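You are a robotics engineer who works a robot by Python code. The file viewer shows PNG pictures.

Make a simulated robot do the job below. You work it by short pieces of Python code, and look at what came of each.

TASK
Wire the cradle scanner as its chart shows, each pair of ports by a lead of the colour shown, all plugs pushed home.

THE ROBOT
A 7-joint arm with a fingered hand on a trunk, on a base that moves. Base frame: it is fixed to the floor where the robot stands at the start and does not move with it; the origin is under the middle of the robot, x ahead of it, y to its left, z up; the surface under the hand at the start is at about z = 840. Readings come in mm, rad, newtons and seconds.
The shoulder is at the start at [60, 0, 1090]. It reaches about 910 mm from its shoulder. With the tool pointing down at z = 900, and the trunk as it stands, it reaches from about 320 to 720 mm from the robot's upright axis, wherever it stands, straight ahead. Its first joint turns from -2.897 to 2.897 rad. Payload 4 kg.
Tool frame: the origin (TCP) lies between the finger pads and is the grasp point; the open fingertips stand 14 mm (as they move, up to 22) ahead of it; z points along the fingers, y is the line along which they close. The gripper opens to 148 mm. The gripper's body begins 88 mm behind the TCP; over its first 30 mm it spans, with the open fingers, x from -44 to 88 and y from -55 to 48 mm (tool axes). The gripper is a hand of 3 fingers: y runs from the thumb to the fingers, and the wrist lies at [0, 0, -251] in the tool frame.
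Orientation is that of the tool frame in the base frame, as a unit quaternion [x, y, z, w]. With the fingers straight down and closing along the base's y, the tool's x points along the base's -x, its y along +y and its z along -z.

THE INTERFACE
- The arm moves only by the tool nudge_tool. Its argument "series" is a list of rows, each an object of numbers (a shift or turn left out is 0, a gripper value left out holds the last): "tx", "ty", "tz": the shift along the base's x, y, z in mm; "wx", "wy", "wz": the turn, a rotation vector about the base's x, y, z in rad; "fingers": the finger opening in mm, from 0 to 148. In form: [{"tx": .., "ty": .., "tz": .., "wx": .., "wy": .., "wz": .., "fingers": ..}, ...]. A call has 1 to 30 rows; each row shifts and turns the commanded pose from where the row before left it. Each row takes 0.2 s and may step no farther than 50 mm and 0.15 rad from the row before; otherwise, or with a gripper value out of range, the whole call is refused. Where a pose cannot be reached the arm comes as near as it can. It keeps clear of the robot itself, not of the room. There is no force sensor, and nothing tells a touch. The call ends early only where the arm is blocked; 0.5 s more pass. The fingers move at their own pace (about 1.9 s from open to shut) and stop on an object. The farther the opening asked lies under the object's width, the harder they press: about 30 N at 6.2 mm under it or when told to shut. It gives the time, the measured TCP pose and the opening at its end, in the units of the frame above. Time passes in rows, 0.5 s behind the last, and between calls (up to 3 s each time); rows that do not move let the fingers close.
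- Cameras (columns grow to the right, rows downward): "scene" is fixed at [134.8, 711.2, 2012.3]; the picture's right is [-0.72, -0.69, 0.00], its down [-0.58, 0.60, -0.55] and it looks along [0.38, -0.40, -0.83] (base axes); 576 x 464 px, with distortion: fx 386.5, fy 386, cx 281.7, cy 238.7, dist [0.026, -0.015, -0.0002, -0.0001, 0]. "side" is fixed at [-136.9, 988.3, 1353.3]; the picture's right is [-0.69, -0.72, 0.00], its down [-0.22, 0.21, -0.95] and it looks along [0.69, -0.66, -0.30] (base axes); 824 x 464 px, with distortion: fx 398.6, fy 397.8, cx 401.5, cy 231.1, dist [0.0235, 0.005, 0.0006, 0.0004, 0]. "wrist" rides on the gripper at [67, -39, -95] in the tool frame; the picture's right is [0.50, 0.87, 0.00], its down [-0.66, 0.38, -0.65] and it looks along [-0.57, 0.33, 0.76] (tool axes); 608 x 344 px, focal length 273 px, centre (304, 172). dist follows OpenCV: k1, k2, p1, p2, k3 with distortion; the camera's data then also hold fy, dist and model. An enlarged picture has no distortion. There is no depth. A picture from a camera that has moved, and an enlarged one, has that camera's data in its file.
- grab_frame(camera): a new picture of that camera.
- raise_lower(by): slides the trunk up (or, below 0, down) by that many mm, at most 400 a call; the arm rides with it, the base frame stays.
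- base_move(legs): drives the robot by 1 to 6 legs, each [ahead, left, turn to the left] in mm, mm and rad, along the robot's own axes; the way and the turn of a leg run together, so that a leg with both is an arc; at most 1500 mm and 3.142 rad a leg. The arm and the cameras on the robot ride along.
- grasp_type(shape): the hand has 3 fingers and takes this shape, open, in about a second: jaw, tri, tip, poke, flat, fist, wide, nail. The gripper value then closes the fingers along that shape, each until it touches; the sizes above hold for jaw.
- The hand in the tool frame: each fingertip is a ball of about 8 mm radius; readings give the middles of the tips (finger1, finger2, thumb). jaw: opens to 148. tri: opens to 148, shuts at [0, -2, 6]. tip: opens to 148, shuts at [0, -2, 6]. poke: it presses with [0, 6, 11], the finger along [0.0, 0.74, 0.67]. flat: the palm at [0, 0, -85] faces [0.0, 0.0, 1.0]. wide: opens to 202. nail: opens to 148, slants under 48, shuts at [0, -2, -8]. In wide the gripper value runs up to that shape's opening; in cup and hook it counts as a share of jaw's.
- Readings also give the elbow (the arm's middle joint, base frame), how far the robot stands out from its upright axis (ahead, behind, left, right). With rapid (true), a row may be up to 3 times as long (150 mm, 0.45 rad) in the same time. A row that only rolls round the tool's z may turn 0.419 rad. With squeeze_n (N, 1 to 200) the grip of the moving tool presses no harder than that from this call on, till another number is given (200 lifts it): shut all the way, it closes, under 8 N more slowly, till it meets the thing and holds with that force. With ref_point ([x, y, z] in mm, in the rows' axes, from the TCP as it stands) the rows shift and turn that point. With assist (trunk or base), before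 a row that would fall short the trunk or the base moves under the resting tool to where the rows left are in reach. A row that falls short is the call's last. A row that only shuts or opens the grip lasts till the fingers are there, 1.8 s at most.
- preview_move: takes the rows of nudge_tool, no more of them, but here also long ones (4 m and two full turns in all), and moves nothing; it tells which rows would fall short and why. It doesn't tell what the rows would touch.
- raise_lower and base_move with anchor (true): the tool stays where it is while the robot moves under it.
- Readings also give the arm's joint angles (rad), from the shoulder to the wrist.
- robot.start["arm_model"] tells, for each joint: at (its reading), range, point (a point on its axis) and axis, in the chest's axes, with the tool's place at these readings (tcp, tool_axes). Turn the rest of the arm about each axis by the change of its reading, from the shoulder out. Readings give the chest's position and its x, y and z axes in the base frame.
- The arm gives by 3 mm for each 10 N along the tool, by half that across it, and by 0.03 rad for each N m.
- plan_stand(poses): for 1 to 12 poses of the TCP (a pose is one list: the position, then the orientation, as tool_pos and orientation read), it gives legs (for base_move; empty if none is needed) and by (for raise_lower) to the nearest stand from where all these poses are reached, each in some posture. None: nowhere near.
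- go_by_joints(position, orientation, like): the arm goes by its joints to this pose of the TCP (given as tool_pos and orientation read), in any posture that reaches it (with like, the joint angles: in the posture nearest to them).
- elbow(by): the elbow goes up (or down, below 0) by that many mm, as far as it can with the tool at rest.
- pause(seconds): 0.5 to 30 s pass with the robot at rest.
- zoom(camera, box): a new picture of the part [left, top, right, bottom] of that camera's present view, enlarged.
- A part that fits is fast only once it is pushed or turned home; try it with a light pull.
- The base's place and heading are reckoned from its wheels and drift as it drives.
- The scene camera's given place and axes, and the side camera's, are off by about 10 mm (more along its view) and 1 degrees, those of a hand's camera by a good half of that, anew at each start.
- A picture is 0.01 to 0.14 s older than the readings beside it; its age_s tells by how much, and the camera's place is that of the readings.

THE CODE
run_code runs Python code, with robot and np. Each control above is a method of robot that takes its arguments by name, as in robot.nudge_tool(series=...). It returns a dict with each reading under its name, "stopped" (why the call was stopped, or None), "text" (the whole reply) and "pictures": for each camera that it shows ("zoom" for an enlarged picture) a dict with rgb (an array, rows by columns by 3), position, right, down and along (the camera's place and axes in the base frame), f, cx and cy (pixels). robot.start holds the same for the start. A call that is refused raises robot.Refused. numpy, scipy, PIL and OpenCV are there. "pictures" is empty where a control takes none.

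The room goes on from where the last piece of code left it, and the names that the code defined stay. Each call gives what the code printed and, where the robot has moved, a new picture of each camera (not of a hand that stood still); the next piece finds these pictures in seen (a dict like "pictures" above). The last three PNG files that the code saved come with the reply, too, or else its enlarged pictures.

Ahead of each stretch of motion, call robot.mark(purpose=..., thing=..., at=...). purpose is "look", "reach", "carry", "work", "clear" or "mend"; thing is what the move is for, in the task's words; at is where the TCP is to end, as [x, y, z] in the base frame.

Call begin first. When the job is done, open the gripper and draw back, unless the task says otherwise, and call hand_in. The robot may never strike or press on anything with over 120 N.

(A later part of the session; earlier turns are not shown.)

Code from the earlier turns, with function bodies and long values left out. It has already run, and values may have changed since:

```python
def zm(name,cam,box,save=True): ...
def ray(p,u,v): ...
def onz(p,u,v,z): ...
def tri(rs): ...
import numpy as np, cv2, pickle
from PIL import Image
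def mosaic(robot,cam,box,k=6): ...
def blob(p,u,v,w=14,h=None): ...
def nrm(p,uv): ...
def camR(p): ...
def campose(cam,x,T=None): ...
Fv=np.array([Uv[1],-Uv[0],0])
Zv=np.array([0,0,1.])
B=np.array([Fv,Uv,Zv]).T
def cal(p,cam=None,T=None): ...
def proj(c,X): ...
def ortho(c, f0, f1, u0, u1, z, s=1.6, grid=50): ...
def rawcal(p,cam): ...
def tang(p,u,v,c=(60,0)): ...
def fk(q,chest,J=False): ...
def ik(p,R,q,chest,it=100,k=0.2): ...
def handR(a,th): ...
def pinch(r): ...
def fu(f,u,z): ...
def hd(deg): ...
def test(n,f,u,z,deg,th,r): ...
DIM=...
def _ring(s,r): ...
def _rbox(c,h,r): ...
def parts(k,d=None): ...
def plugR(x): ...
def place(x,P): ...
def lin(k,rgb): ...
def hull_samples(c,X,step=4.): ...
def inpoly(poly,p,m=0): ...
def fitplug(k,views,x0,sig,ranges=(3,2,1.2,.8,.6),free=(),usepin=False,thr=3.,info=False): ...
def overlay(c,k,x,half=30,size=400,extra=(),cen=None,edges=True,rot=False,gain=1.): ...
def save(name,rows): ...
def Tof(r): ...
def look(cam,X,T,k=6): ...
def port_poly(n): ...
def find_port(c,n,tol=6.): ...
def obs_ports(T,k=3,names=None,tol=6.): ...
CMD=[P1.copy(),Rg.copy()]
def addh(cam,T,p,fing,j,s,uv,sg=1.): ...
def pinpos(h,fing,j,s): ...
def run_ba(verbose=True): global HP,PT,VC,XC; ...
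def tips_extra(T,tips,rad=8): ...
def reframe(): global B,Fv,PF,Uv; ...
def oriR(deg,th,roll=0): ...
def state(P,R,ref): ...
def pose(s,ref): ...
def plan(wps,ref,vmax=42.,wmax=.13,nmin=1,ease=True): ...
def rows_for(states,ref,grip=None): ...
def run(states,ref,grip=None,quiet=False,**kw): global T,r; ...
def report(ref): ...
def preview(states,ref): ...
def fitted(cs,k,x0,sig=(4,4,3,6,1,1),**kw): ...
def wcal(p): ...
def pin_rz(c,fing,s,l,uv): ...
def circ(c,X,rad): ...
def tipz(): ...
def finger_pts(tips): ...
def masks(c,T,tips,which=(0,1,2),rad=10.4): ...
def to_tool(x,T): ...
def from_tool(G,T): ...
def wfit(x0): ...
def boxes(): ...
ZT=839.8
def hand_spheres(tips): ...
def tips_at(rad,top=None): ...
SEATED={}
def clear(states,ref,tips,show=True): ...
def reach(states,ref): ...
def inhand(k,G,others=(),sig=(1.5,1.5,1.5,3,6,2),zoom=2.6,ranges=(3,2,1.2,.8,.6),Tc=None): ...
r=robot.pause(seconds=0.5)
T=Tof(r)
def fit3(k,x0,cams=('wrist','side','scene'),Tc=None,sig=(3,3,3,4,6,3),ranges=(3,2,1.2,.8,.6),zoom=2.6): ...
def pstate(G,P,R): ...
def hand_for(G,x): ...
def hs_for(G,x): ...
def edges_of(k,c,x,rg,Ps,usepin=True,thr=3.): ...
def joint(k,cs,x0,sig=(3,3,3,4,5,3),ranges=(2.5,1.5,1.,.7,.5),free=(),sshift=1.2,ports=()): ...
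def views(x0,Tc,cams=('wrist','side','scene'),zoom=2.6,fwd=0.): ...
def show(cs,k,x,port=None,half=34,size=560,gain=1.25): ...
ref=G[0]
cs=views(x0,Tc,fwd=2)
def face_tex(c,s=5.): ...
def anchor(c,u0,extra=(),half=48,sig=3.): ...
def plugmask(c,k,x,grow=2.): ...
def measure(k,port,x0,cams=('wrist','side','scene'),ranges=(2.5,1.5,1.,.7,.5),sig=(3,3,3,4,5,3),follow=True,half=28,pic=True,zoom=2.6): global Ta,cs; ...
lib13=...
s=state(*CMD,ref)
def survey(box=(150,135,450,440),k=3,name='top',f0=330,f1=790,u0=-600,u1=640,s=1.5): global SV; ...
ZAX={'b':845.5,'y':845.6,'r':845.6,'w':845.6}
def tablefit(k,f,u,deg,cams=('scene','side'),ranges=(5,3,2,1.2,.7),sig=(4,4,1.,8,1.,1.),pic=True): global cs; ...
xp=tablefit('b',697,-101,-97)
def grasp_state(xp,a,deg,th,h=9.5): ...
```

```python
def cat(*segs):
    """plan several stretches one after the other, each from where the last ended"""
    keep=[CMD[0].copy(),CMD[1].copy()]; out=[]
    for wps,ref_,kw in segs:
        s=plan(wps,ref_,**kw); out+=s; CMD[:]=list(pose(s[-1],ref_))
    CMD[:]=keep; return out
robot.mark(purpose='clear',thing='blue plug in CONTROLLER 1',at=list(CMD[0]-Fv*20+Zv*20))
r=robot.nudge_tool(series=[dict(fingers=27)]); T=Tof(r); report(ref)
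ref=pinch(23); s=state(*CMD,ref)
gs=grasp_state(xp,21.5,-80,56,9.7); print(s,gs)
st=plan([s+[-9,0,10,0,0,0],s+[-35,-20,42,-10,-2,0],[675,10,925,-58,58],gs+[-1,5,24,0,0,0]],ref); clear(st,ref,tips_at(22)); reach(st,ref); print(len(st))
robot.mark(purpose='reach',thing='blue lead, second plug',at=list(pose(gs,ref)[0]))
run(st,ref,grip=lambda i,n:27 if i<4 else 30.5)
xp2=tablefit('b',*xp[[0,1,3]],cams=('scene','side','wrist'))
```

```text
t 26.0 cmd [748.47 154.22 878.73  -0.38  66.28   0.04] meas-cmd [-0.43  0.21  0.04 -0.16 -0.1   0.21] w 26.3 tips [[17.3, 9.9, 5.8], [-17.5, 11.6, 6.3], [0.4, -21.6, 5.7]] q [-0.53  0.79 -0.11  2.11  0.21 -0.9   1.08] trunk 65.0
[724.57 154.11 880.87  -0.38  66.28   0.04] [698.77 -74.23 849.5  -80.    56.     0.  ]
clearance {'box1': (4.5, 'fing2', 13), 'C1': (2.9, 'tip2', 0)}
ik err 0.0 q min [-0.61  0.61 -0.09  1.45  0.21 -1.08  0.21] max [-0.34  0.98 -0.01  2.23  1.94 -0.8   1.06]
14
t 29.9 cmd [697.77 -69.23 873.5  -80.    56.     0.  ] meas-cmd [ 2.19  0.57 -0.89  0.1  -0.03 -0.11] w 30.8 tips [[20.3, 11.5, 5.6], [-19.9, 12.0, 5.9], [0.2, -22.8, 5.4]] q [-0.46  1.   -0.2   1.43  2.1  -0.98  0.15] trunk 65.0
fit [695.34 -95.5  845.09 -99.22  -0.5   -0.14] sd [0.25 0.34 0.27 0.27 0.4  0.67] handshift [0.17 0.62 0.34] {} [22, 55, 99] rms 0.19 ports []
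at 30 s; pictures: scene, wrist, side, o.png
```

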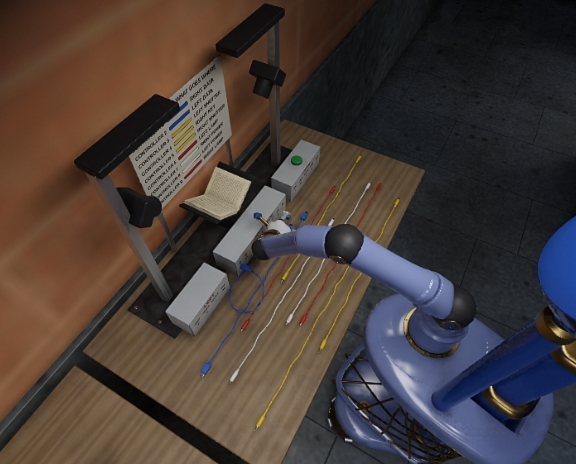

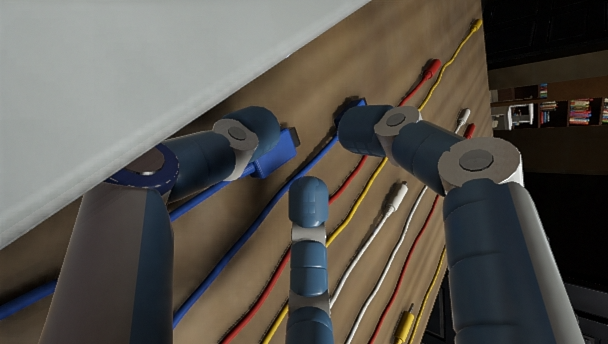

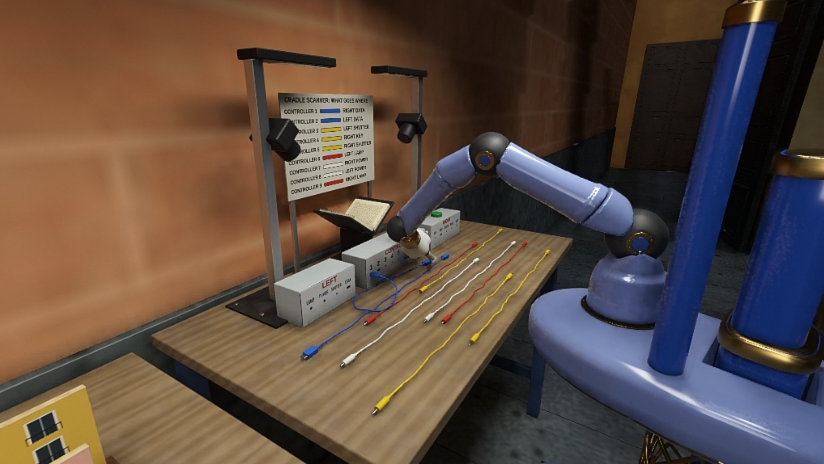

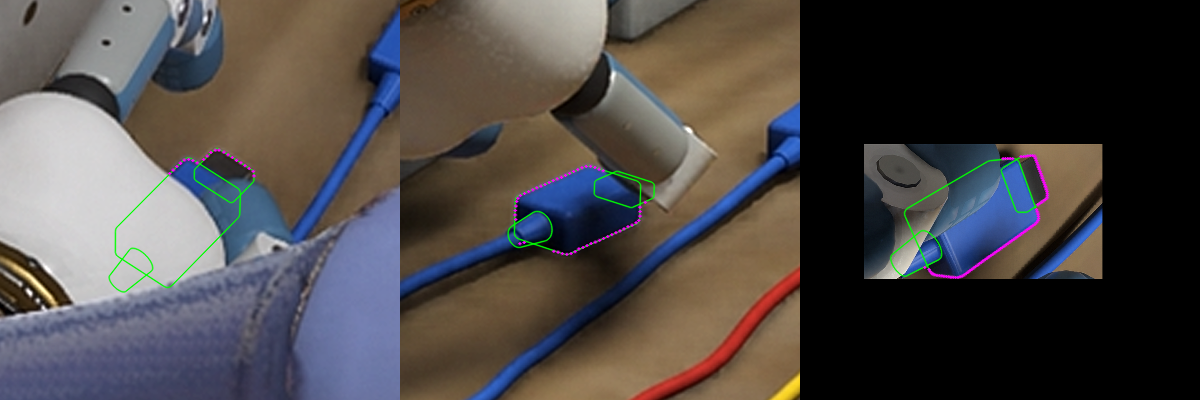

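```python
off=np.array([2.,.8,-.5,0,0,0]); g0=gs-off
st=plan([g0+[0,1,8,0,0,0],g0],ref,vmax=12,nmin=4)+[g0+[-2.5,0,0,0,0,0],g0+[-5,0,0,0,0,0]]
run(st,ref)
def wristplug(k,x0,sig=(3,3,.3,10,.3,.3),cams=('wrist','side'),ranges=(4,2.5,1.5,1,.6),sshift=1.5,half=40):
    global cs
    Tc=((CMD[0]+T[0])/2,T[1]); cs=views(np.array(x0,float),Tc,cams,zoom=2.4,fwd=-6)
    x_,tip,dh=joint(k,cs,x0,sig=sig,ranges=ranges,sshift=sshift); show(cs,k,x_,half=half,size=440)
    Th=(Tc[0]+dh,Tc[1]); print('hand-cmd',B.T@(Th[0]-CMD[0]),'tips in plug frame',((np.array(r['fingertips'])@Th[1].T+Th[0]-B@x_[:3])@plugR(x_)).round(1).tolist())
    return x_,Th
xp3,Th=wristplug('b',xp2+[-1,0,0,5,0,0])
```

```text
t 31.8 cmd [691.77 -75.03 850.   -80.    56.     0.  ] meas-cmd [ 1.13  0.71 -0.08  0.09 -0.17 -0.11] w 30.8 tips [[20.3, 11.5, 5.6], [-19.0, 11.0, 4.7], [0.2, -22.8, 5.4]] q [-0.48  1.03 -0.23  1.45  2.09 -0.94  0.19] trunk 65.0
fit [ 690.72  -94.52  845.02 -101.29   -0.77   -0.08] sd [0.54 0.82 0.27 0.26 0.27 0.29] handshift [ 0.56  0.77 -0.76] {} [128, 17] rms 0.37 ports []
hand-cmd [ 1.15  1.11 -0.81] tips in plug frame [[-3.3, 5.3, 33.2], [-14.5, -19.9, 5.2], [-28.3, 16.4, 4.3]]
at 32 s; pictures: scene, wrist, side, o.png
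```

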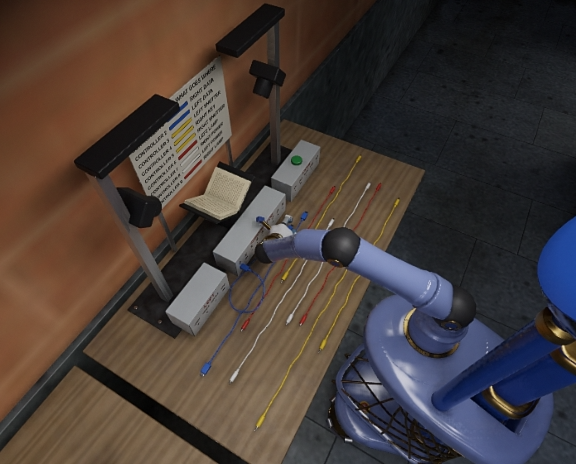

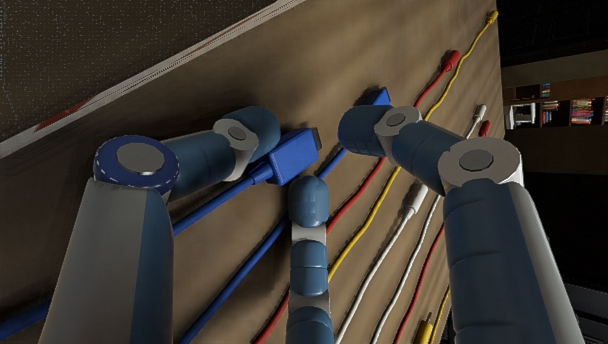

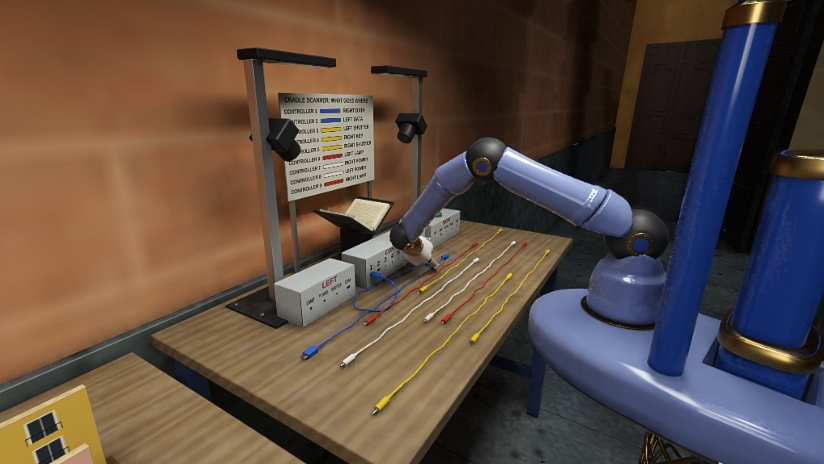

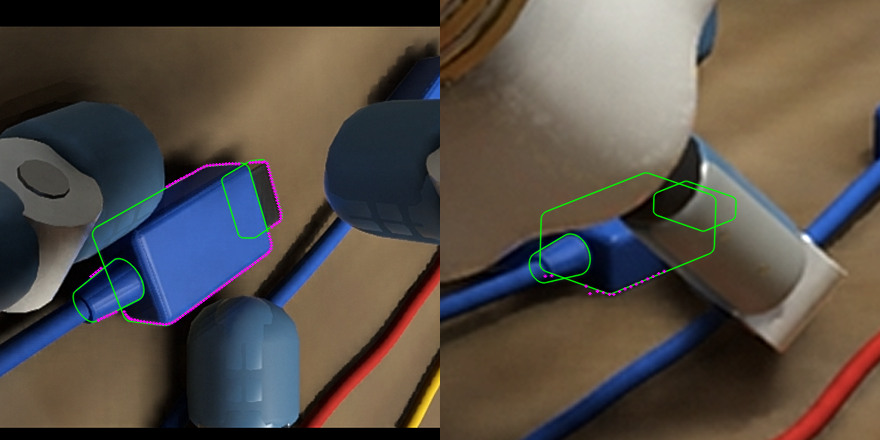

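```python
gs=grasp_state(xp3,22.3,-85.5,56,9.3); print(gs); clear([gs],ref,tips_at(23))
off=np.r_[B.T@(Th[0]-CMD[0]),0,0,0]; s=state(*CMD,ref)
rows,poses=rows_for([(s+gs-off)/2,gs-off],ref)
rows+=[dict(fingers=0),dict(),dict()]
r=robot.nudge_tool(series=rows,squeeze_n=15); T=Tof(r); CMD[:]=list(poses[-1]); report(ref)
xp4,Th=wristplug('b',xp3+[0,0,0,3,0,0],sig=(3,3,1,10,3,3),cams=('wrist',),sshift=.01)
```

```text
[695.09 -72.65 849.1  -85.5   56.     0.  ]
clearance {'box1': (1.8, 'cam', 0), 'table': (1.3, 'tip1', 0)}
t 34.0 cmd [693.94 -73.76 849.91 -85.5   56.     0.  ] meas-cmd [ 1.59  0.88 -0.2   0.28 -0.1  -0.24] w 14.8 tips [[2.1, 1.3, 5.5], [-16.1, 10.3, 4.9], [-0.4, -18.3, 5.8]] q [-0.45  1.08 -0.21  1.34  2.17 -1.04  0.15] trunk 65.0
fit [ 690.62  -95.42  845.27 -100.34   -7.     -0.56] sd [0.4  0.58 0.59 0.75 1.46 2.4 ] handshift [ 0.  0. -0.] {} [48] rms 0.46 ports []
hand-cmd [ 0.83  0.43 -0.1 ] tips in plug frame [[-17.2, 1.8, 14.4], [-18.3, -16.2, 5.1], [-26.2, 15.4, 3.2]]
at 34 s; pictures: scene, wrist, side, o.png
```

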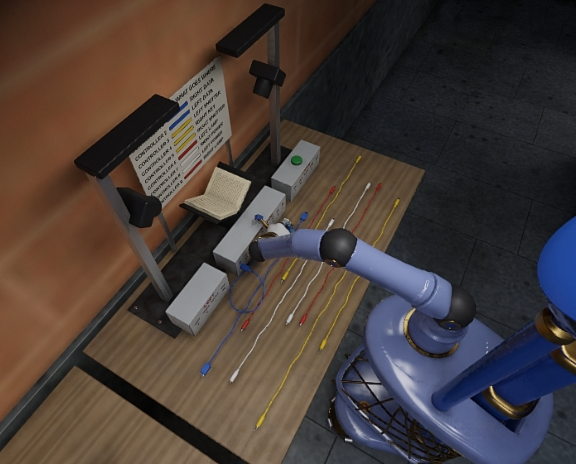

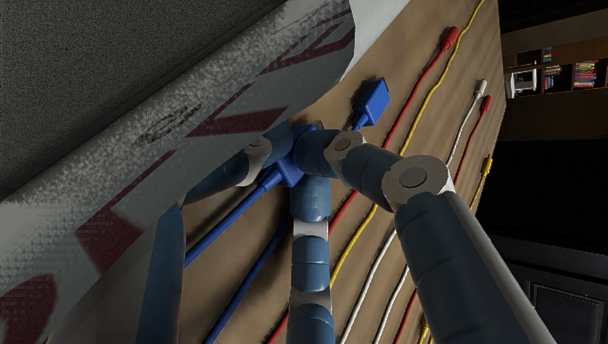

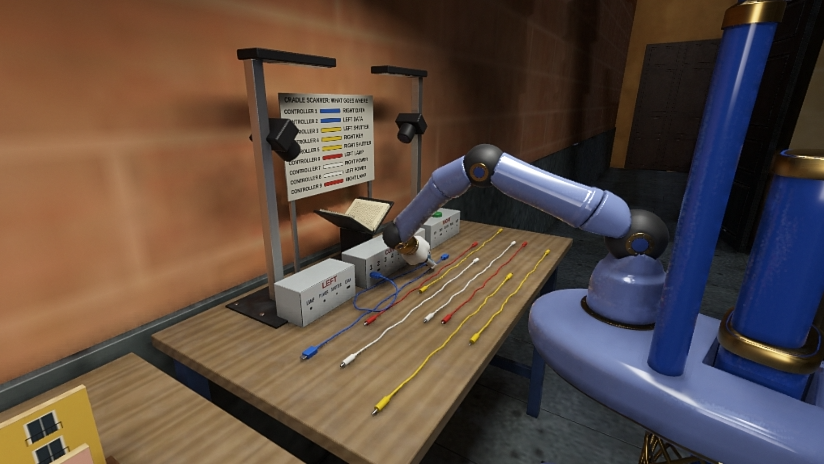

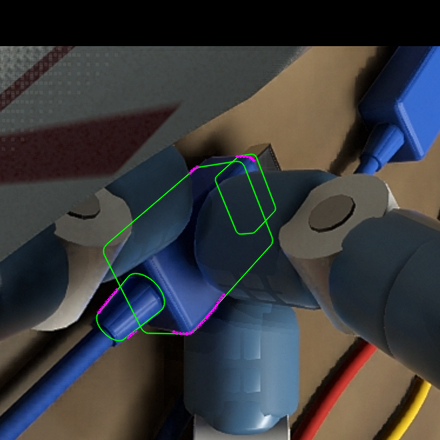

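```python
robot.mark(purpose='carry',thing='blue lead, second plug to RIGHT DATA',at=list(fu(724,-278.4,893)))
G=to_tool(np.r_[xp3[:3],-99,0,0],Th); s=state(*CMD,ref)
st=plan([s+[-2,-2,12,1,0,0],s+[-12,-22,40,12,0,0]],ref,vmax=16,nmin=4); clear(st,ref,r['fingertips'])
run(st,ref)
def held(k,G,cams=('wrist','side','scene'),sig=(2,2,2,8,10,5),ranges=(3.5,2.5,1.5,1,.6),x0=None,pic=True):
    global cs
    Tc=((CMD[0]+T[0])/2,T[1]); x0=from_tool(G,Tc) if x0 is None else np.array(x0,float); cs=views(x0,Tc,cams,zoom=2.6)
    x_,tip,dh=joint(k,cs,x0,sig=sig,ranges=ranges,sshift=1. if len(cams)>1 else .01)
    if pic: show(cs,k,x_,half=36,size=460)
    Th=(Tc[0]+dh,Tc[1]); print('change',x_-x0,'tips in plug frame',((np.array(r['fingertips'])@Th[1].T+Th[0]-B@x_[:3])@plugR(x_)).round(1).tolist())
    return x_,to_tool(x_,Th)
xh,G2=held('b',G)
```

```text
clearance {'box1': (4.6, 'fing2', 0), 'table': (7.8, 'tip2', 0)}
t 35.8 cmd [681.94 -95.76 889.91 -73.5   56.     0.  ] meas-cmd [ 0.29  1.08  1.3   0.2  -0.08 -0.13] w 13.2 tips [[-3.4, -0.9, 1.7], [-13.3, 8.8, 4.7], [0.3, -16.1, 5.6]] q [-0.48  0.88 -0.28  1.65  1.95 -0.81  0.21] trunk 65.0
fit [ 684.38 -117.02  884.45  -82.1    -6.06   -0.19] sd [0.44 0.57 0.41 0.45 0.55 1.53] handshift [ 0.21  0.7  -0.32] {} [62, 17, 7] rms 0.26 ports []
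change [ 1.82 -0.23 -1.31  4.98 -6.05 -0.3 ] tips in plug frame [[-22.9, 0.2, 12.6], [-20.0, -12.9, 8.1], [-23.8, 15.2, 6.6]]
at 36 s; pictures: scene, wrist, side, o.png
```

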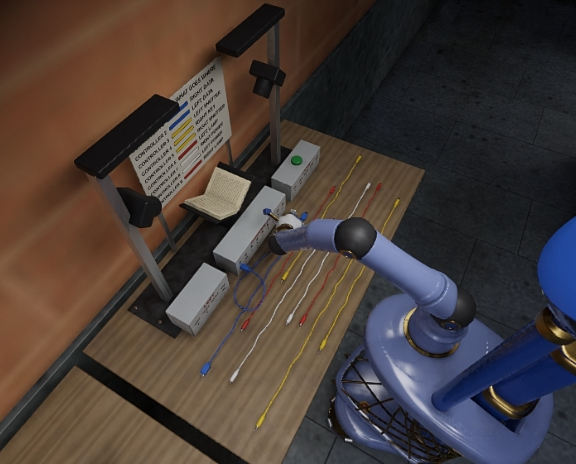

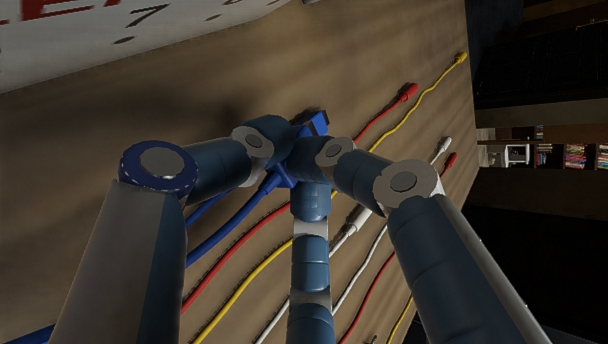

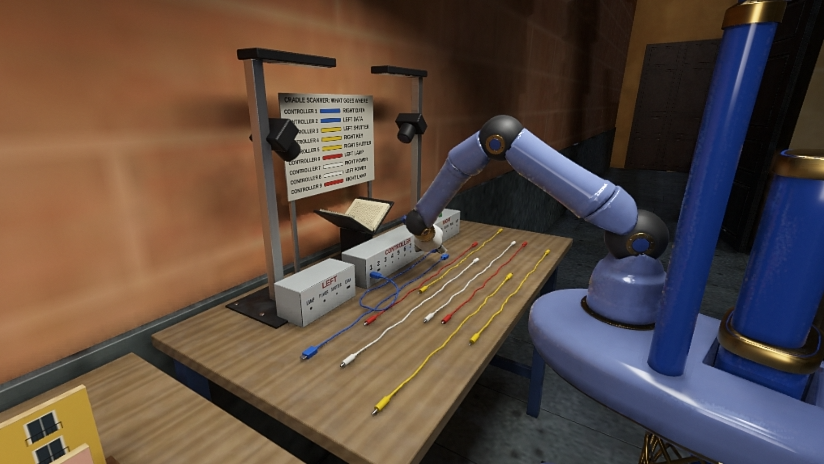

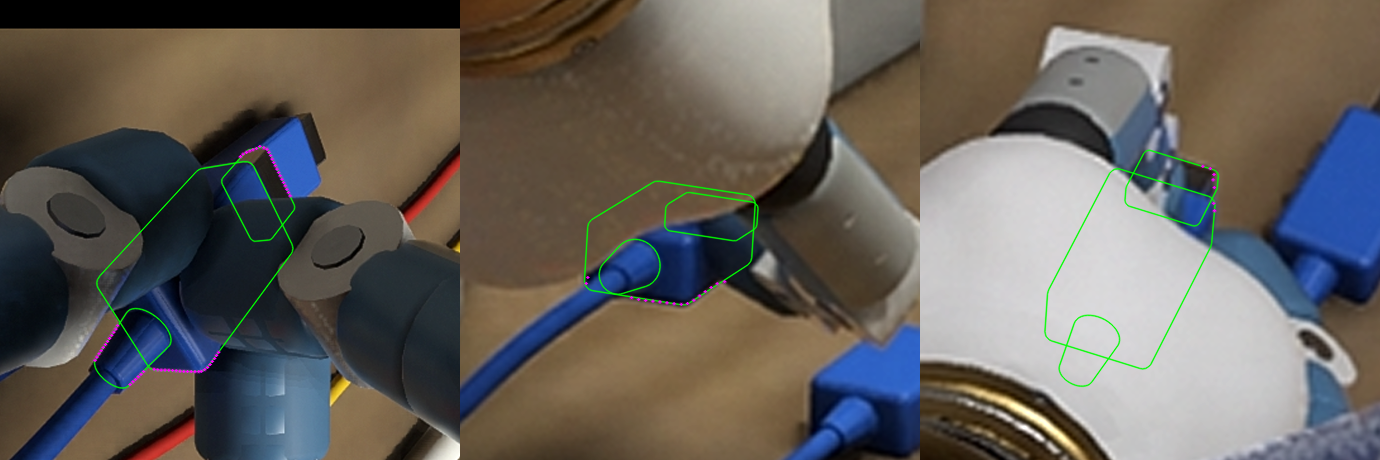

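```python
G=G2; ref=G[0]
end=hs_for(G,np.r_[PF['RDATA']-[22,0,0],-4,1,0]); print(state(*CMD,ref),end)
st=plan([[676,-195,905,-36,59,0],end-[20,-8,-6,6,0,0],end],ref); clear(st,ref,r['fingertips']); reach(st,ref)
run(st,ref)
xj=measure('b','RDATA',from_tool(G,CMD)+[0,0,0,3,-1,0],sig=(3,3,3,6,6,4),ranges=(3.5,2.5,1.5,1,.7,.5),half=34)
```

```text
[ 683.98 -118.27  884.14  -73.5    56.      0.  ] [ 726.98 -278.36  879.08    4.72   62.93   -1.01]
clearance {}
ik err 0.0 q min [-0.43  0.65 -0.23  1.54 -1.33 -0.8   0.26] max [ 0.64  0.98  0.11  2.11  1.86 -0.63  1.71]
t 39.0 cmd [ 726.98 -278.36  879.08    4.72   62.93   -1.01] meas-cmd [-0.82 -0.33 -1.07 -0.12 -0.34  0.19] w 0.1 tips [[3.3, 3.7, 6.7], [-8.0, 3.2, 6.1], [0.0, -5.6, 6.4]] q [ 0.52  0.97 -0.07  1.54 -1.28 -0.83  1.74] trunk 65.0
anchor [-1.35  2.02 -0.6 ] sd [0.31 0.18 0.22] corr 0.95 2757
fit [ 726.   -277.82  879.11   -2.37    2.06   -0.34] sd [0.94 2.02 2.32 3.51 4.33 3.9 ] handshift [-0.25 -0.58  0.09] {} [4, 0, 12] rms 0.44 ports ['RDATA']
front-port [-22.98   0.55   0.03] tip-port [-14.39   0.19   0.34] hand-cmd [-1.6   1.44 -0.5 ]
at 39 s; pictures: scene, wrist, side, o.png
```

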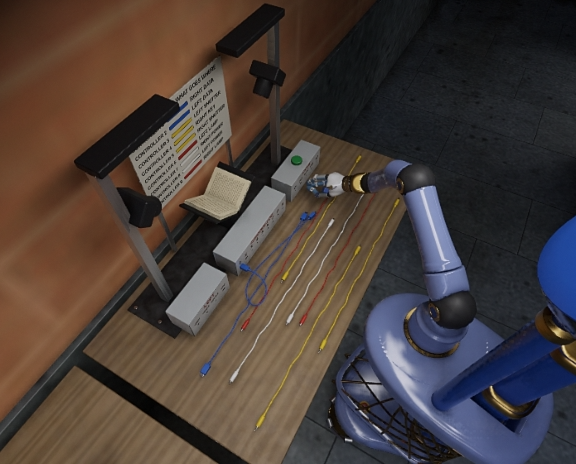

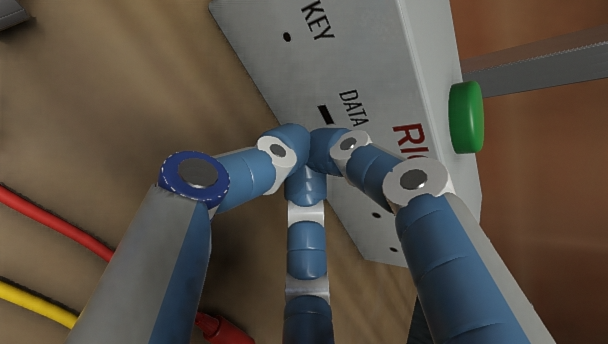

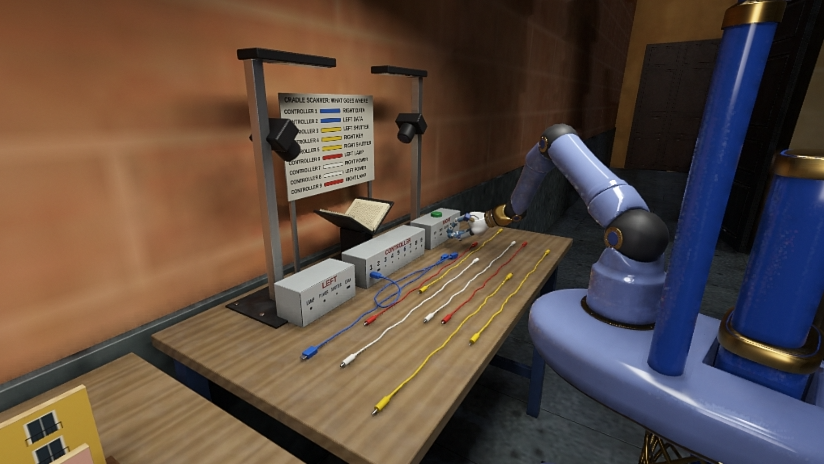

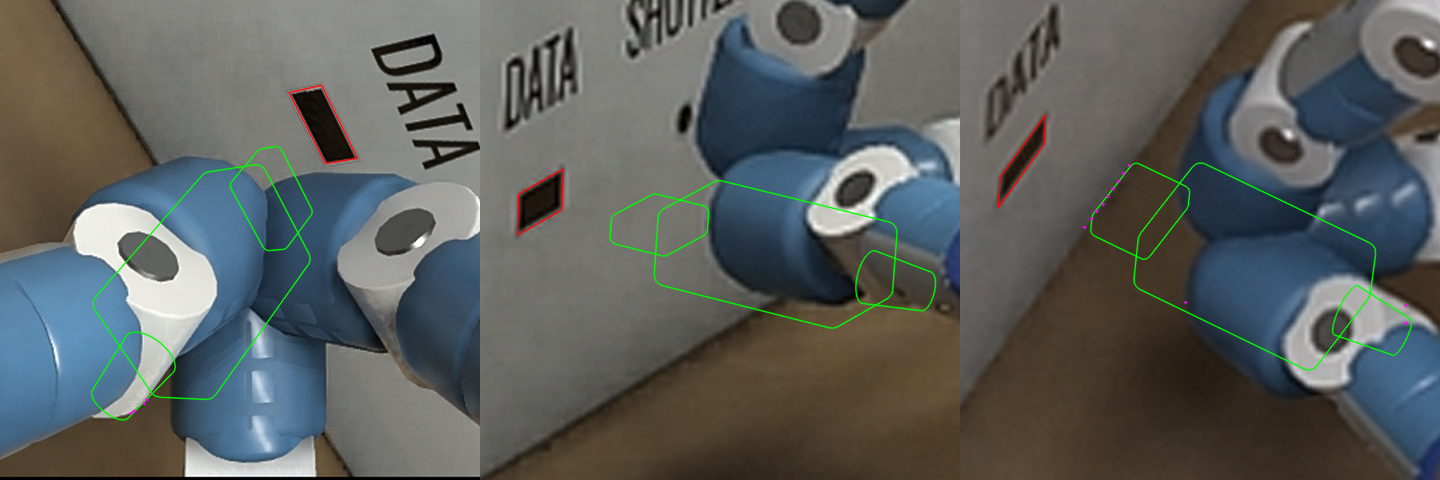

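```python
survey(box=(200,150,400,380),k=4,f0=480,f1=790,u0=-420,u1=420,s=2)
c=look('side',fu(660,-160,846),T,6); c2=look('scene',fu(660,-160,846),T,6)
save('o',[[overlay(cc,'b',None,half=70,size=560,cen=fu(660,-160,846),gain=1.3) for cc in (c,c2)]])
```

```text
at 39 s; pictures: top.png, o.png
```

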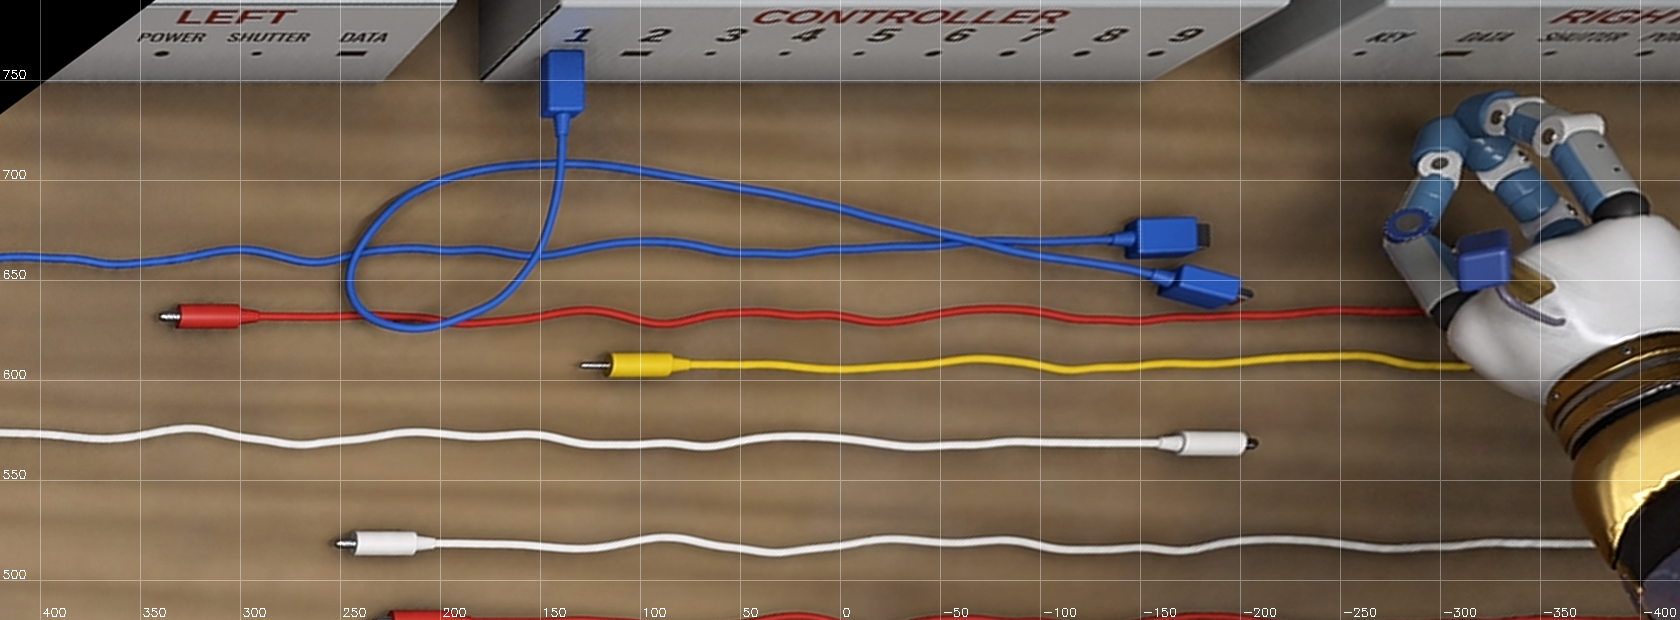

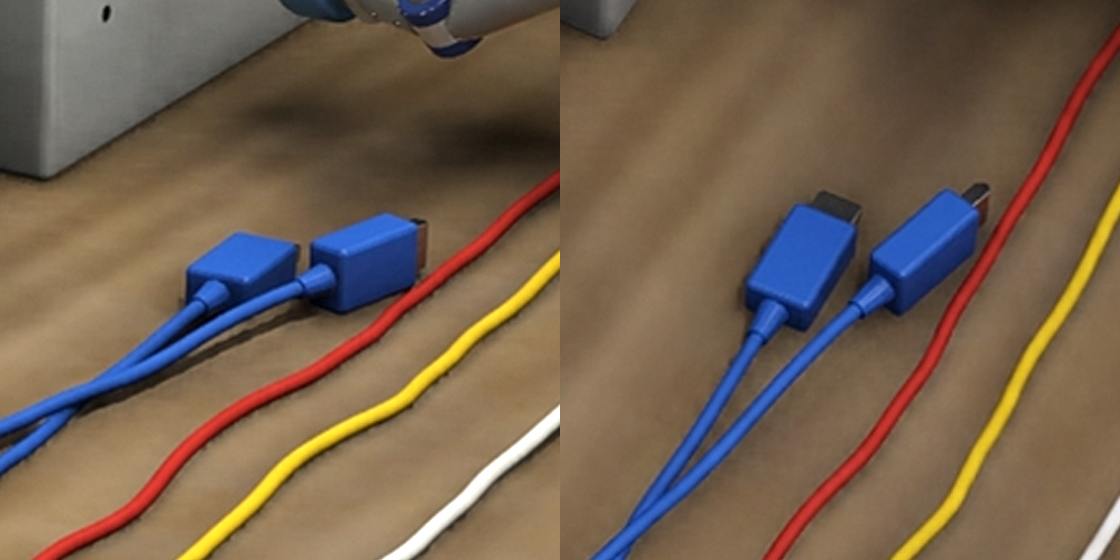

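```python
x0=np.array([642,-196,848.6,-102,0,90.]); cen=place(x0,np.array([[-12.,0,0]]))[0]
cs=[look(c,cen,T,6) for c in ('scene','side')]
xb2=np.array([671.3,-175,845.5,-89.5,0,0])
for c in cs: c['masks']=plugmask(c,'b',xb2,.3)
x_=fitplug('b',cs,x0,[4,4,1.5,6,2,4],ranges=(5,3,2))[0]
xe=joint('b',cs,x_,sig=(4,4,1.5,6,2,4),ranges=(2,1.2,.7))[0]; show(cs,'b',xe,half=40,size=400)
def pick_state(xp,a,deg,th,h): return grasp_state(xp,a,deg,th,h)
ref=pinch(18.5)
gs=pick_state(xe,10,xe[3],40,14.5); print(gs)
def local_clear(states,ref,tips,objs):
    S=hand_spheres(tips); C=np.array([s[0] for s in S]); Rr=np.array([s[1] for s in S]); out={}
    for nm,k,xx in objs:
        d=DIM[k]; bx=[([-d['L'],-8.8,-5.8],[0,8.8,5.8]),([0,-6.3,-2.3],[8.6,6.3,2.3])] if k=='b' else [([-30,-5.3,-5.3],[0,5.3,5.3]),([0,-2,-2],[d['Lp'],2,2])]
        for si,s in enumerate(states):
            p,R=pose(s,ref); X=(C@R.T+p-B@xx[:3])@plugR(xx)
            for a,b in bx:
                dd=np.linalg.norm(X-np.clip(X,a,b),axis=1)-Rr; i=int(np.argmin(dd))
                if dd[i]<out.get(nm,(99,))[0]: out[nm]=(round(float(dd[i]),1),S[i][2],si)
    print('near',out); return out
local_clear([gs],ref,tips_at(18.5),[('B2R','b',xb2),('B1R','b',xe)]); clear([gs],ref,tips_at(18.5))
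```

```text
fit [ 641.62 -190.65  848.17 -103.71   -0.94   89.33] sd [0.16 0.31 0.24 0.49 0.64 1.18] handshift [0. 0. 0.] {} [75, 69] rms 0.18 ports []
[ 643.99 -180.93  854.3  -103.71   40.      0.  ]
near {'B2R': (0.4, 'dist2', 0), 'B1R': (2.2, 'tip2', 0)}
clearance {'table': (6.5, 'tip1', 0)}
at 39 s; pictures: o.png
```

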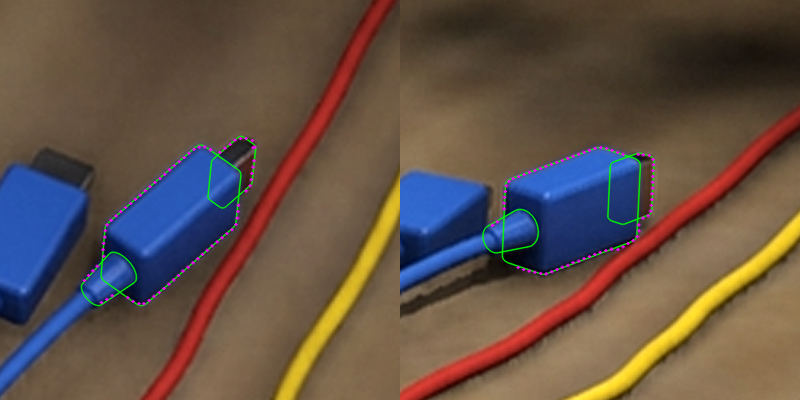

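```python
ref=pinch(19); gs=pick_state(xe,8.5,xe[3],35,13.8); s=state(*CMD,ref)
robot.mark(purpose='mend',thing='blue lead, dropped plug',at=list(pose(gs,ref)[0]))
st=plan([s+[-22,6,14,-12,-3,0],[655,-205,900,-65,45],gs+[0,0,15,0,0,0]],ref); clear(st,ref,tips_at(19)); reach(st,ref); print(len(st))
run(st,ref,grip=22)
xe2,Th=wristplug('b',xe,sig=(.3,.3,.3,1,1,1),cams=('wrist',),sshift=2.5,ranges=(3,2,1.2,.6))
```

```text
clearance {}
ik err 0.0 q min [-0.72  0.7  -1.15  1.31 -1.24 -0.8   0.96] max [ 0.53  1.15 -0.03  1.94  0.97  0.9   2.73]
18
t 43.0 cmd [ 643.63 -182.39  868.6  -103.71   35.      0.  ] meas-cmd [ 0.82 -0.01 -0.85 -0.09 -0.17  0.08] w 21.5 tips [[17.0, 9.0, 6.1], [-17.1, 9.2, 5.9], [0.7, -19.6, 6.0]] q [-0.61  1.35 -1.24  1.31  0.68  1.02  2.23] trunk 65.0
fit [ 641.62 -190.66  848.18 -104.21   -0.53   89.96] sd [0.3  0.3  0.3  0.44 0.74 0.82] handshift [-0.18  0.84 -0.72] {} [107] rms 0.27 ports []
hand-cmd [ 0.21  0.82 -1.15] tips in plug frame [[13.9, 35.7, -0.8], [-10.1, 18.8, 16.6], [-9.4, 19.4, -17.3]]
at 43 s; pictures: scene, wrist, side, o.png
```

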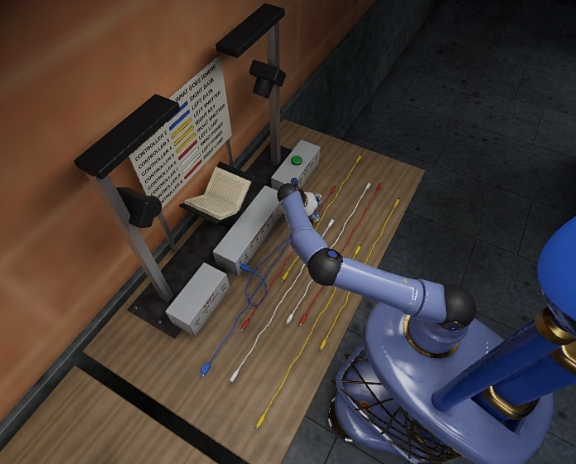

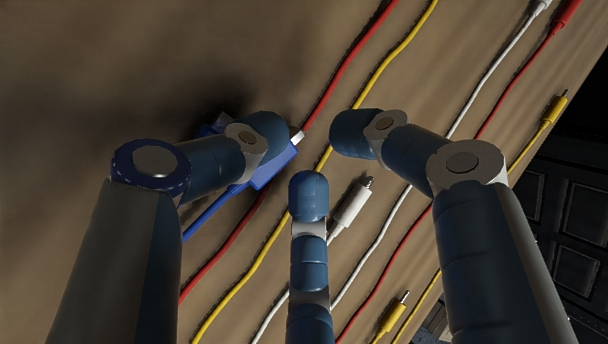

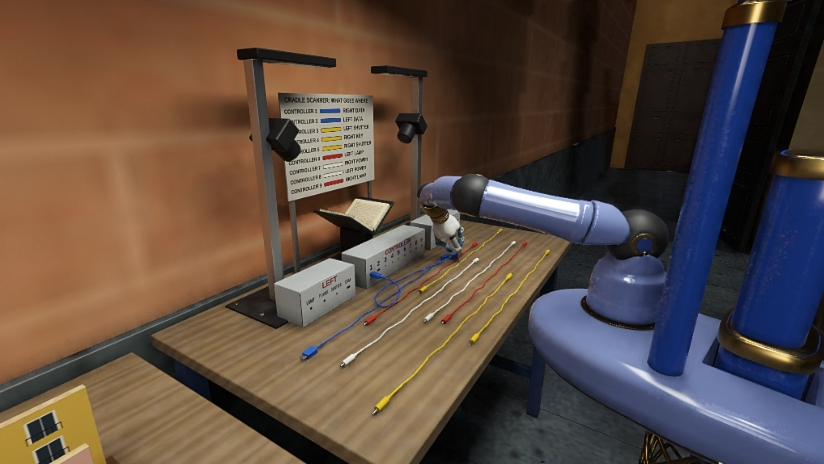

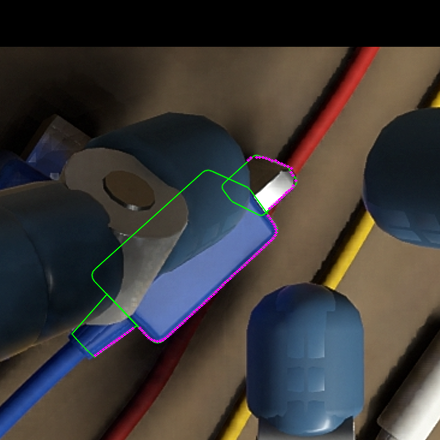

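```python
off=np.r_[B.T@(Th[0]-CMD[0]),0,0,0]; g0=gs-off*.8
st=plan([g0],ref,vmax=7,nmin=3)
rows,poses=rows_for(st,ref); rows+=[dict(),dict(fingers=11),dict(),dict()]
r=robot.nudge_tool(series=rows,squeeze_n=15); T=Tof(r); CMD[:]=list(poses[-1]); report(ref)
xe3,Th=wristplug('b',xe,sig=(2,2,.3,3,2,3),cams=('wrist',),sshift=.5,ranges=(3,2,1.2,.6))
```

```text
t 45.5 cmd [ 643.46 -183.04  854.52 -103.71   35.      0.  ] meas-cmd [ 0.01  0.77 -1.67 -0.06 -0.12  0.17] w 12.9 tips [[3.2, 1.5, 1.2], [-10.2, 7.3, 5.3], [0.4, -12.4, 4.8]] q [-0.6   1.37 -1.23  1.31  0.69  1.    2.24] trunk 65.0
fit [ 640.13 -191.9   848.22  -99.91   -4.41   89.45] sd [0.58 0.5  0.29 0.88 1.36 1.52] handshift [ 0.09  0.08 -0.12] {} [79] rms 0.43 ports []
hand-cmd [ 0.08  0.46 -0.96] tips in plug frame [[-3.1, 16.6, -1.4], [-8.0, 7.7, 9.9], [-7.4, 8.0, -12.5]]
at 45 s; pictures: scene, wrist, side, o.png
```

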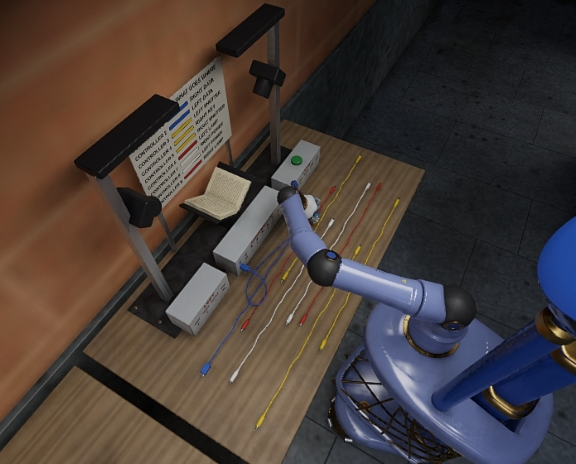

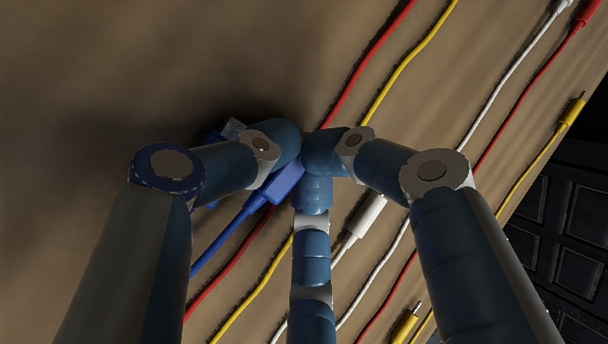

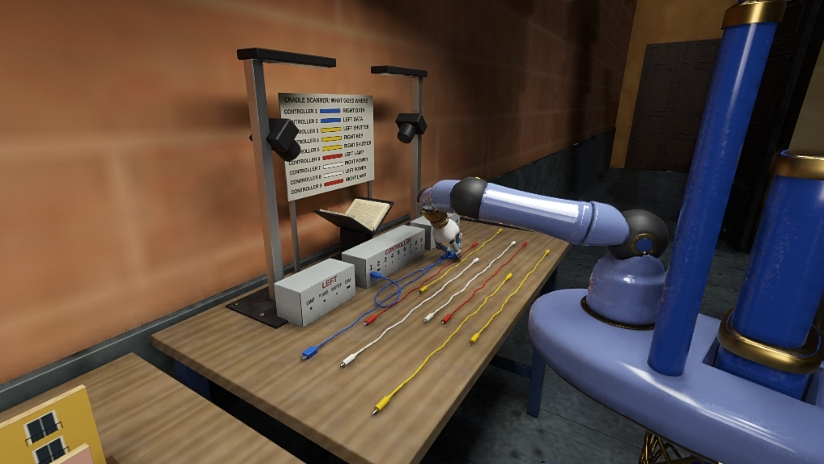

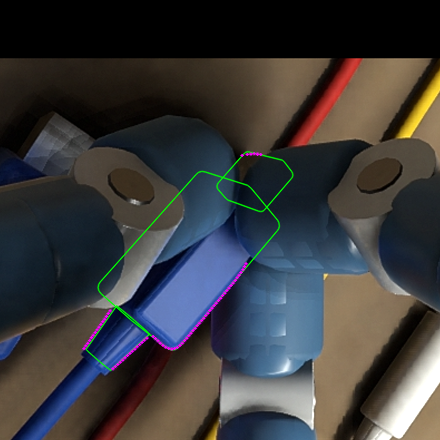

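```python
def simq(states,ref,q=None,k=.02,show=True):
    q=np.array(r['joint angles']) if q is None else q; ch=np.array([41.,112,1090]); out=[]
    for s in states:
        q,e=ik(*pose(s,ref),q,ch,it=30,k=k); out.append(np.r_[s[3:5],q,e])
    if show: print(np.array(out))
    return q
ref=pinch(12.5); s=state(*CMD,ref); print(s)
st=cat(([s+[1,-8,5,0,0,0],[650,-222,s[2]+6,-92,35],[668,-245,s[2],-76,35]],ref,dict(vmax=16)),([[678,-228,870,-76,60]],ref,dict(vmax=16)),([[690,-250,900,-35,60],[700,-278,885,0,62]],ref,{}))
simq(st,ref,k=0);
```

```text
[ 642.83 -185.63  856.38 -103.71   35.      0.  ]
[[-103.71   35.     -0.6     1.36   -1.23    1.31    0.69    1.      2.23    0.  ]
 [-103.31   35.     -0.58    1.36   -1.23    1.29    0.69    0.99    2.22    0.  ]
 [ -98.17   35.     -0.56    1.33   -1.2     1.33    0.69    0.91    2.11    0.  ]
 [ -91.84   35.     -0.55    1.3    -1.17    1.38    0.7     0.8     1.97    0.  ]
 [ -85.5    35.     -0.52    1.26   -1.12    1.41    0.72    0.7     1.83    0.  ]
 [ -80.22   35.     -0.5     1.23   -1.07    1.43    0.73    0.63    1.72    0.  ]
 [ -77.06   35.     -0.47    1.21   -1.04    1.44    0.73    0.58    1.64    0.  ]
 [ -76.     35.     -0.47    1.2    -1.03    1.44    0.73    0.57    1.62    0.  ]
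 [ -76.     37.02   -0.5     1.21   -1.04    1.46    0.73    0.54    1.64    0.  ]
 [ -76.     41.94   -0.56    1.26   -1.09    1.5     0.73    0.48    1.7     0.  ]
 [ -76.     49.16   -0.66    1.35   -1.17    1.55    0.73    0.41    1.8     0.  ]
 [ -76.     55.18   -0.73    1.45   -1.23    1.57    0.73    0.38    1.89    0.  ]
 [ -76.     58.8    -0.77    1.51   -1.28    1.57    0.73    0.37    1.95    0.  ]
 [ -76.     60.     -0.79    1.54   -1.29    1.58    0.73    0.37    1.97    0.  ]
 [ -73.96   60.     -0.78    1.5    -1.26    1.61    0.73    0.31    1.92    0.  ]
 [ -69.02   60.     -0.76    1.39   -1.18    1.68    0.73    0.16    1.8     0.  ]
 [ -61.75   60.     -0.67    1.21   -1.01    1.76    0.66   -0.08    1.63    0.  ]
 [ -54.47   60.     -0.54    1.05   -0.83    1.83    0.5    -0.28    1.53    0.  ]
 [ -47.2    60.     -0.39    0.94   -0.69    1.88    0.29   -0.42    1.51    0.  ]
 [ -39.93   60.     -0.24    0.87   -0.57    1.9     0.06   -0.52    1.52    0.  ]
 [ -32.66   60.01   -0.1     0.84   -0.48    1.9    -0.17   -0.59    1.54    0.  ]
 [ -25.39   60.2     0.02    0.83   -0.41    1.88   -0.39   -0.66    1.58    0.  ]
 [ -18.12   60.58    0.14    0.85   -0.36    1.83   -0.61   -0.72    1.63    0.  ]
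 [ -10.87   61.1     0.23    0.88   -0.33    1.76   -0.82   -0.79    1.69    0.  ]
 [  -4.83   61.59    0.3     0.93   -0.31    1.68   -0.98   -0.86    1.74    0.  ]
 [  -1.21   61.9     0.33    0.96   -0.31    1.62   -1.07   -0.91    1.77    0.  ]
 [  -0.     62.      0.34    0.97   -0.31    1.6    -1.09   -0.92    1.79    0.  ]]
at 45 s; pictures: none, as the robot has not moved
```

```python
ref=pinch(12.5); s=state(*CMD,ref); G=to_tool(xe3*[1,1,1,1,0,1],Th)
st=plan([s+[0,-7,5,0,0,0],[648,-222,s[2]+7,-92,35],[666,-244,s[2]+4,-77,35],[668,-246,s[2]+.5,-76,35]],ref,vmax=16); clear(st,ref,r['fingertips']); local_clear(st,ref,r['fingertips'],[('B2R','b',xb2)])
rows,poses=rows_for(st,ref); rows+=[dict(),dict(fingers=31)]
r=robot.nudge_tool(series=rows); T=Tof(r); CMD[:]=list(poses[-1]); report(ref)
xe4,Th=wristplug('b',from_tool(G,CMD)*[1,1,0,1,0,0]+[0,0,848.3,0,0,90],sig=(4,4,.3,8,1,3),cams=('wrist','side'),sshift=1,ranges=(4,3,2,1.2,.6),half=50)
```

```text
clearance {'table': (10.3, 'tip1', 7)}
near {'B2R': (9.0, 'dist2', 0)}
t 48.7 cmd [ 668.   -246.    856.88  -76.     35.      0.  ] meas-cmd [ 1.4   0.57  1.01 -0.05  0.15 -0.2 ] w 30.6 tips [[19.6, 11.2, 5.8], [-20.4, 11.9, 6.7], [-0.5, -23.1, 5.3]] q [-0.47  1.2  -1.02  1.44  0.71  0.57  1.64] trunk 65.0
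fit [ 668.46 -251.66  848.16  -84.38   -0.33   91.5 ] sd [0.34 0.69 0.24 0.33 0.53 0.83] handshift [ 0.53  0.79 -0.14] {} [125, 45] rms 0.29 ports []
hand-cmd [1.24 1.09 0.37] tips in plug frame [[16.4, 25.8, -5.6], [-7.7, 5.9, 19.3], [-14.5, 5.7, -20.4]]
at 49 s; pictures: scene, wrist, side, o.png
```

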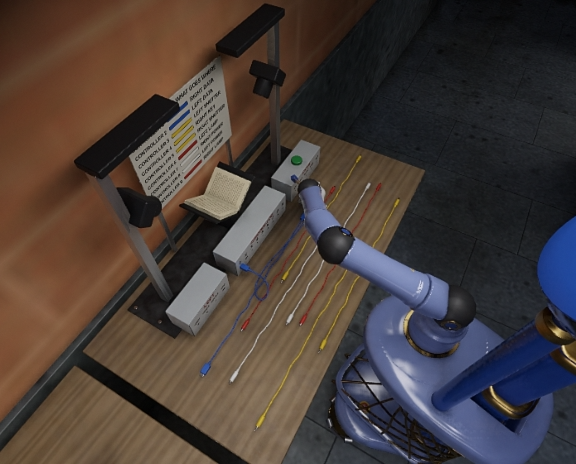

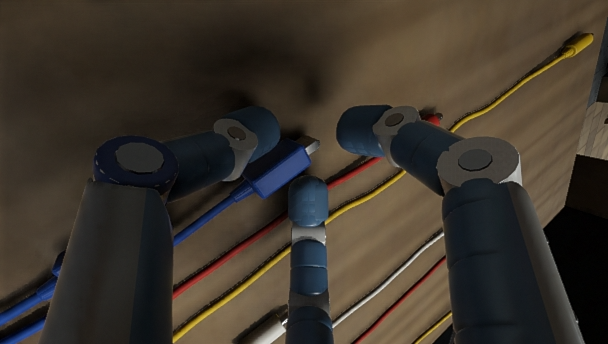

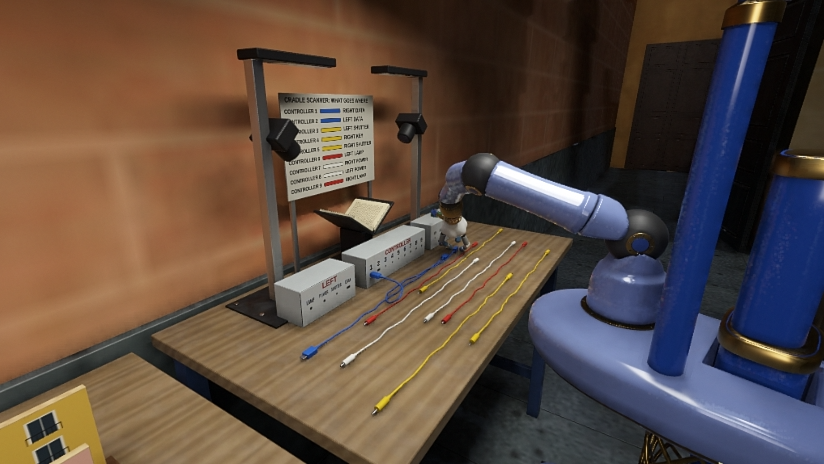

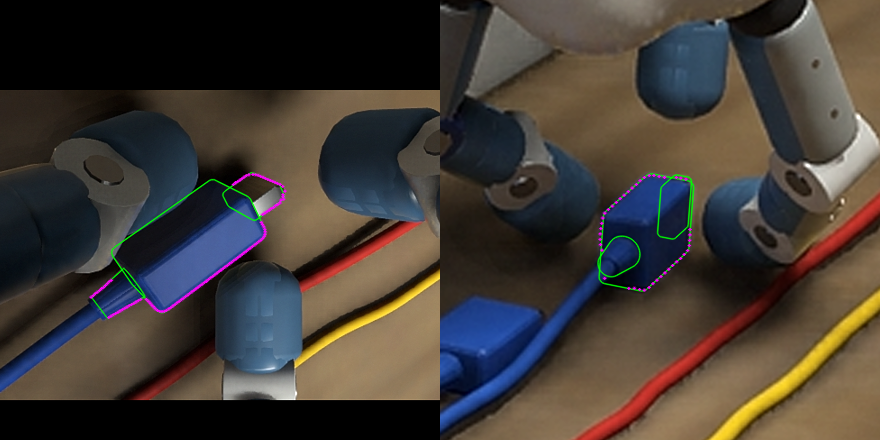

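```python
ref=pinch(23.3); s=state(*CMD,ref); a_=np.r_[B.T@hd(xe4[3]),0,0,0]; l_=np.r_[B.T@hd(xe4[3]+90),0,0,0]; up=np.array([0,0,1.,0,0,0])
st=[s-5*a_+2*l_+1.5*up,s-7*a_+7*l_+2*up,s-7*a_+13*l_+2*up,s-7*a_+17*l_+2*up]; clear(st,ref,r['fingertips'])
run(st,ref)
xg=xe4+14.6*l_; xg[2]=845.5; xg[4:]=0
xg,Th=wristplug('b',xg,sig=(6,4,.3,10,1,1),cams=('wrist','side'),sshift=1,ranges=(6,4,3,2,1.2,.6),half=50)
```

```text
clearance {'table': (6.9, 'tip1', 0)}
t 49.9 cmd [ 683.16 -233.08  855.79  -76.     35.      0.  ] meas-cmd [-0.02 -0.46  1.21 -0.07  0.07 -0.27] w 30.9 tips [[19.6, 11.2, 5.8], [-20.4, 11.9, 6.7], [0.7, -23.8, 5.4]] q [-0.47  1.23 -1.04  1.37  0.7   0.62  1.68] trunk 65.0
fit [ 680.8  -249.22  845.66  -72.43    0.45    0.14] sd [0.45 0.82 0.27 0.53 0.74 0.99] handshift [ 0.54 -0.02 -1.33] {} [112, 14] rms 0.48 ports []
hand-cmd [ 0.55 -0.24 -0.72] tips in plug frame [[13.8, 6.0, 29.1], [-15.2, -12.9, 9.0], [-12.9, 28.5, 10.0]]
at 50 s; pictures: scene, wrist, side, o.png
```

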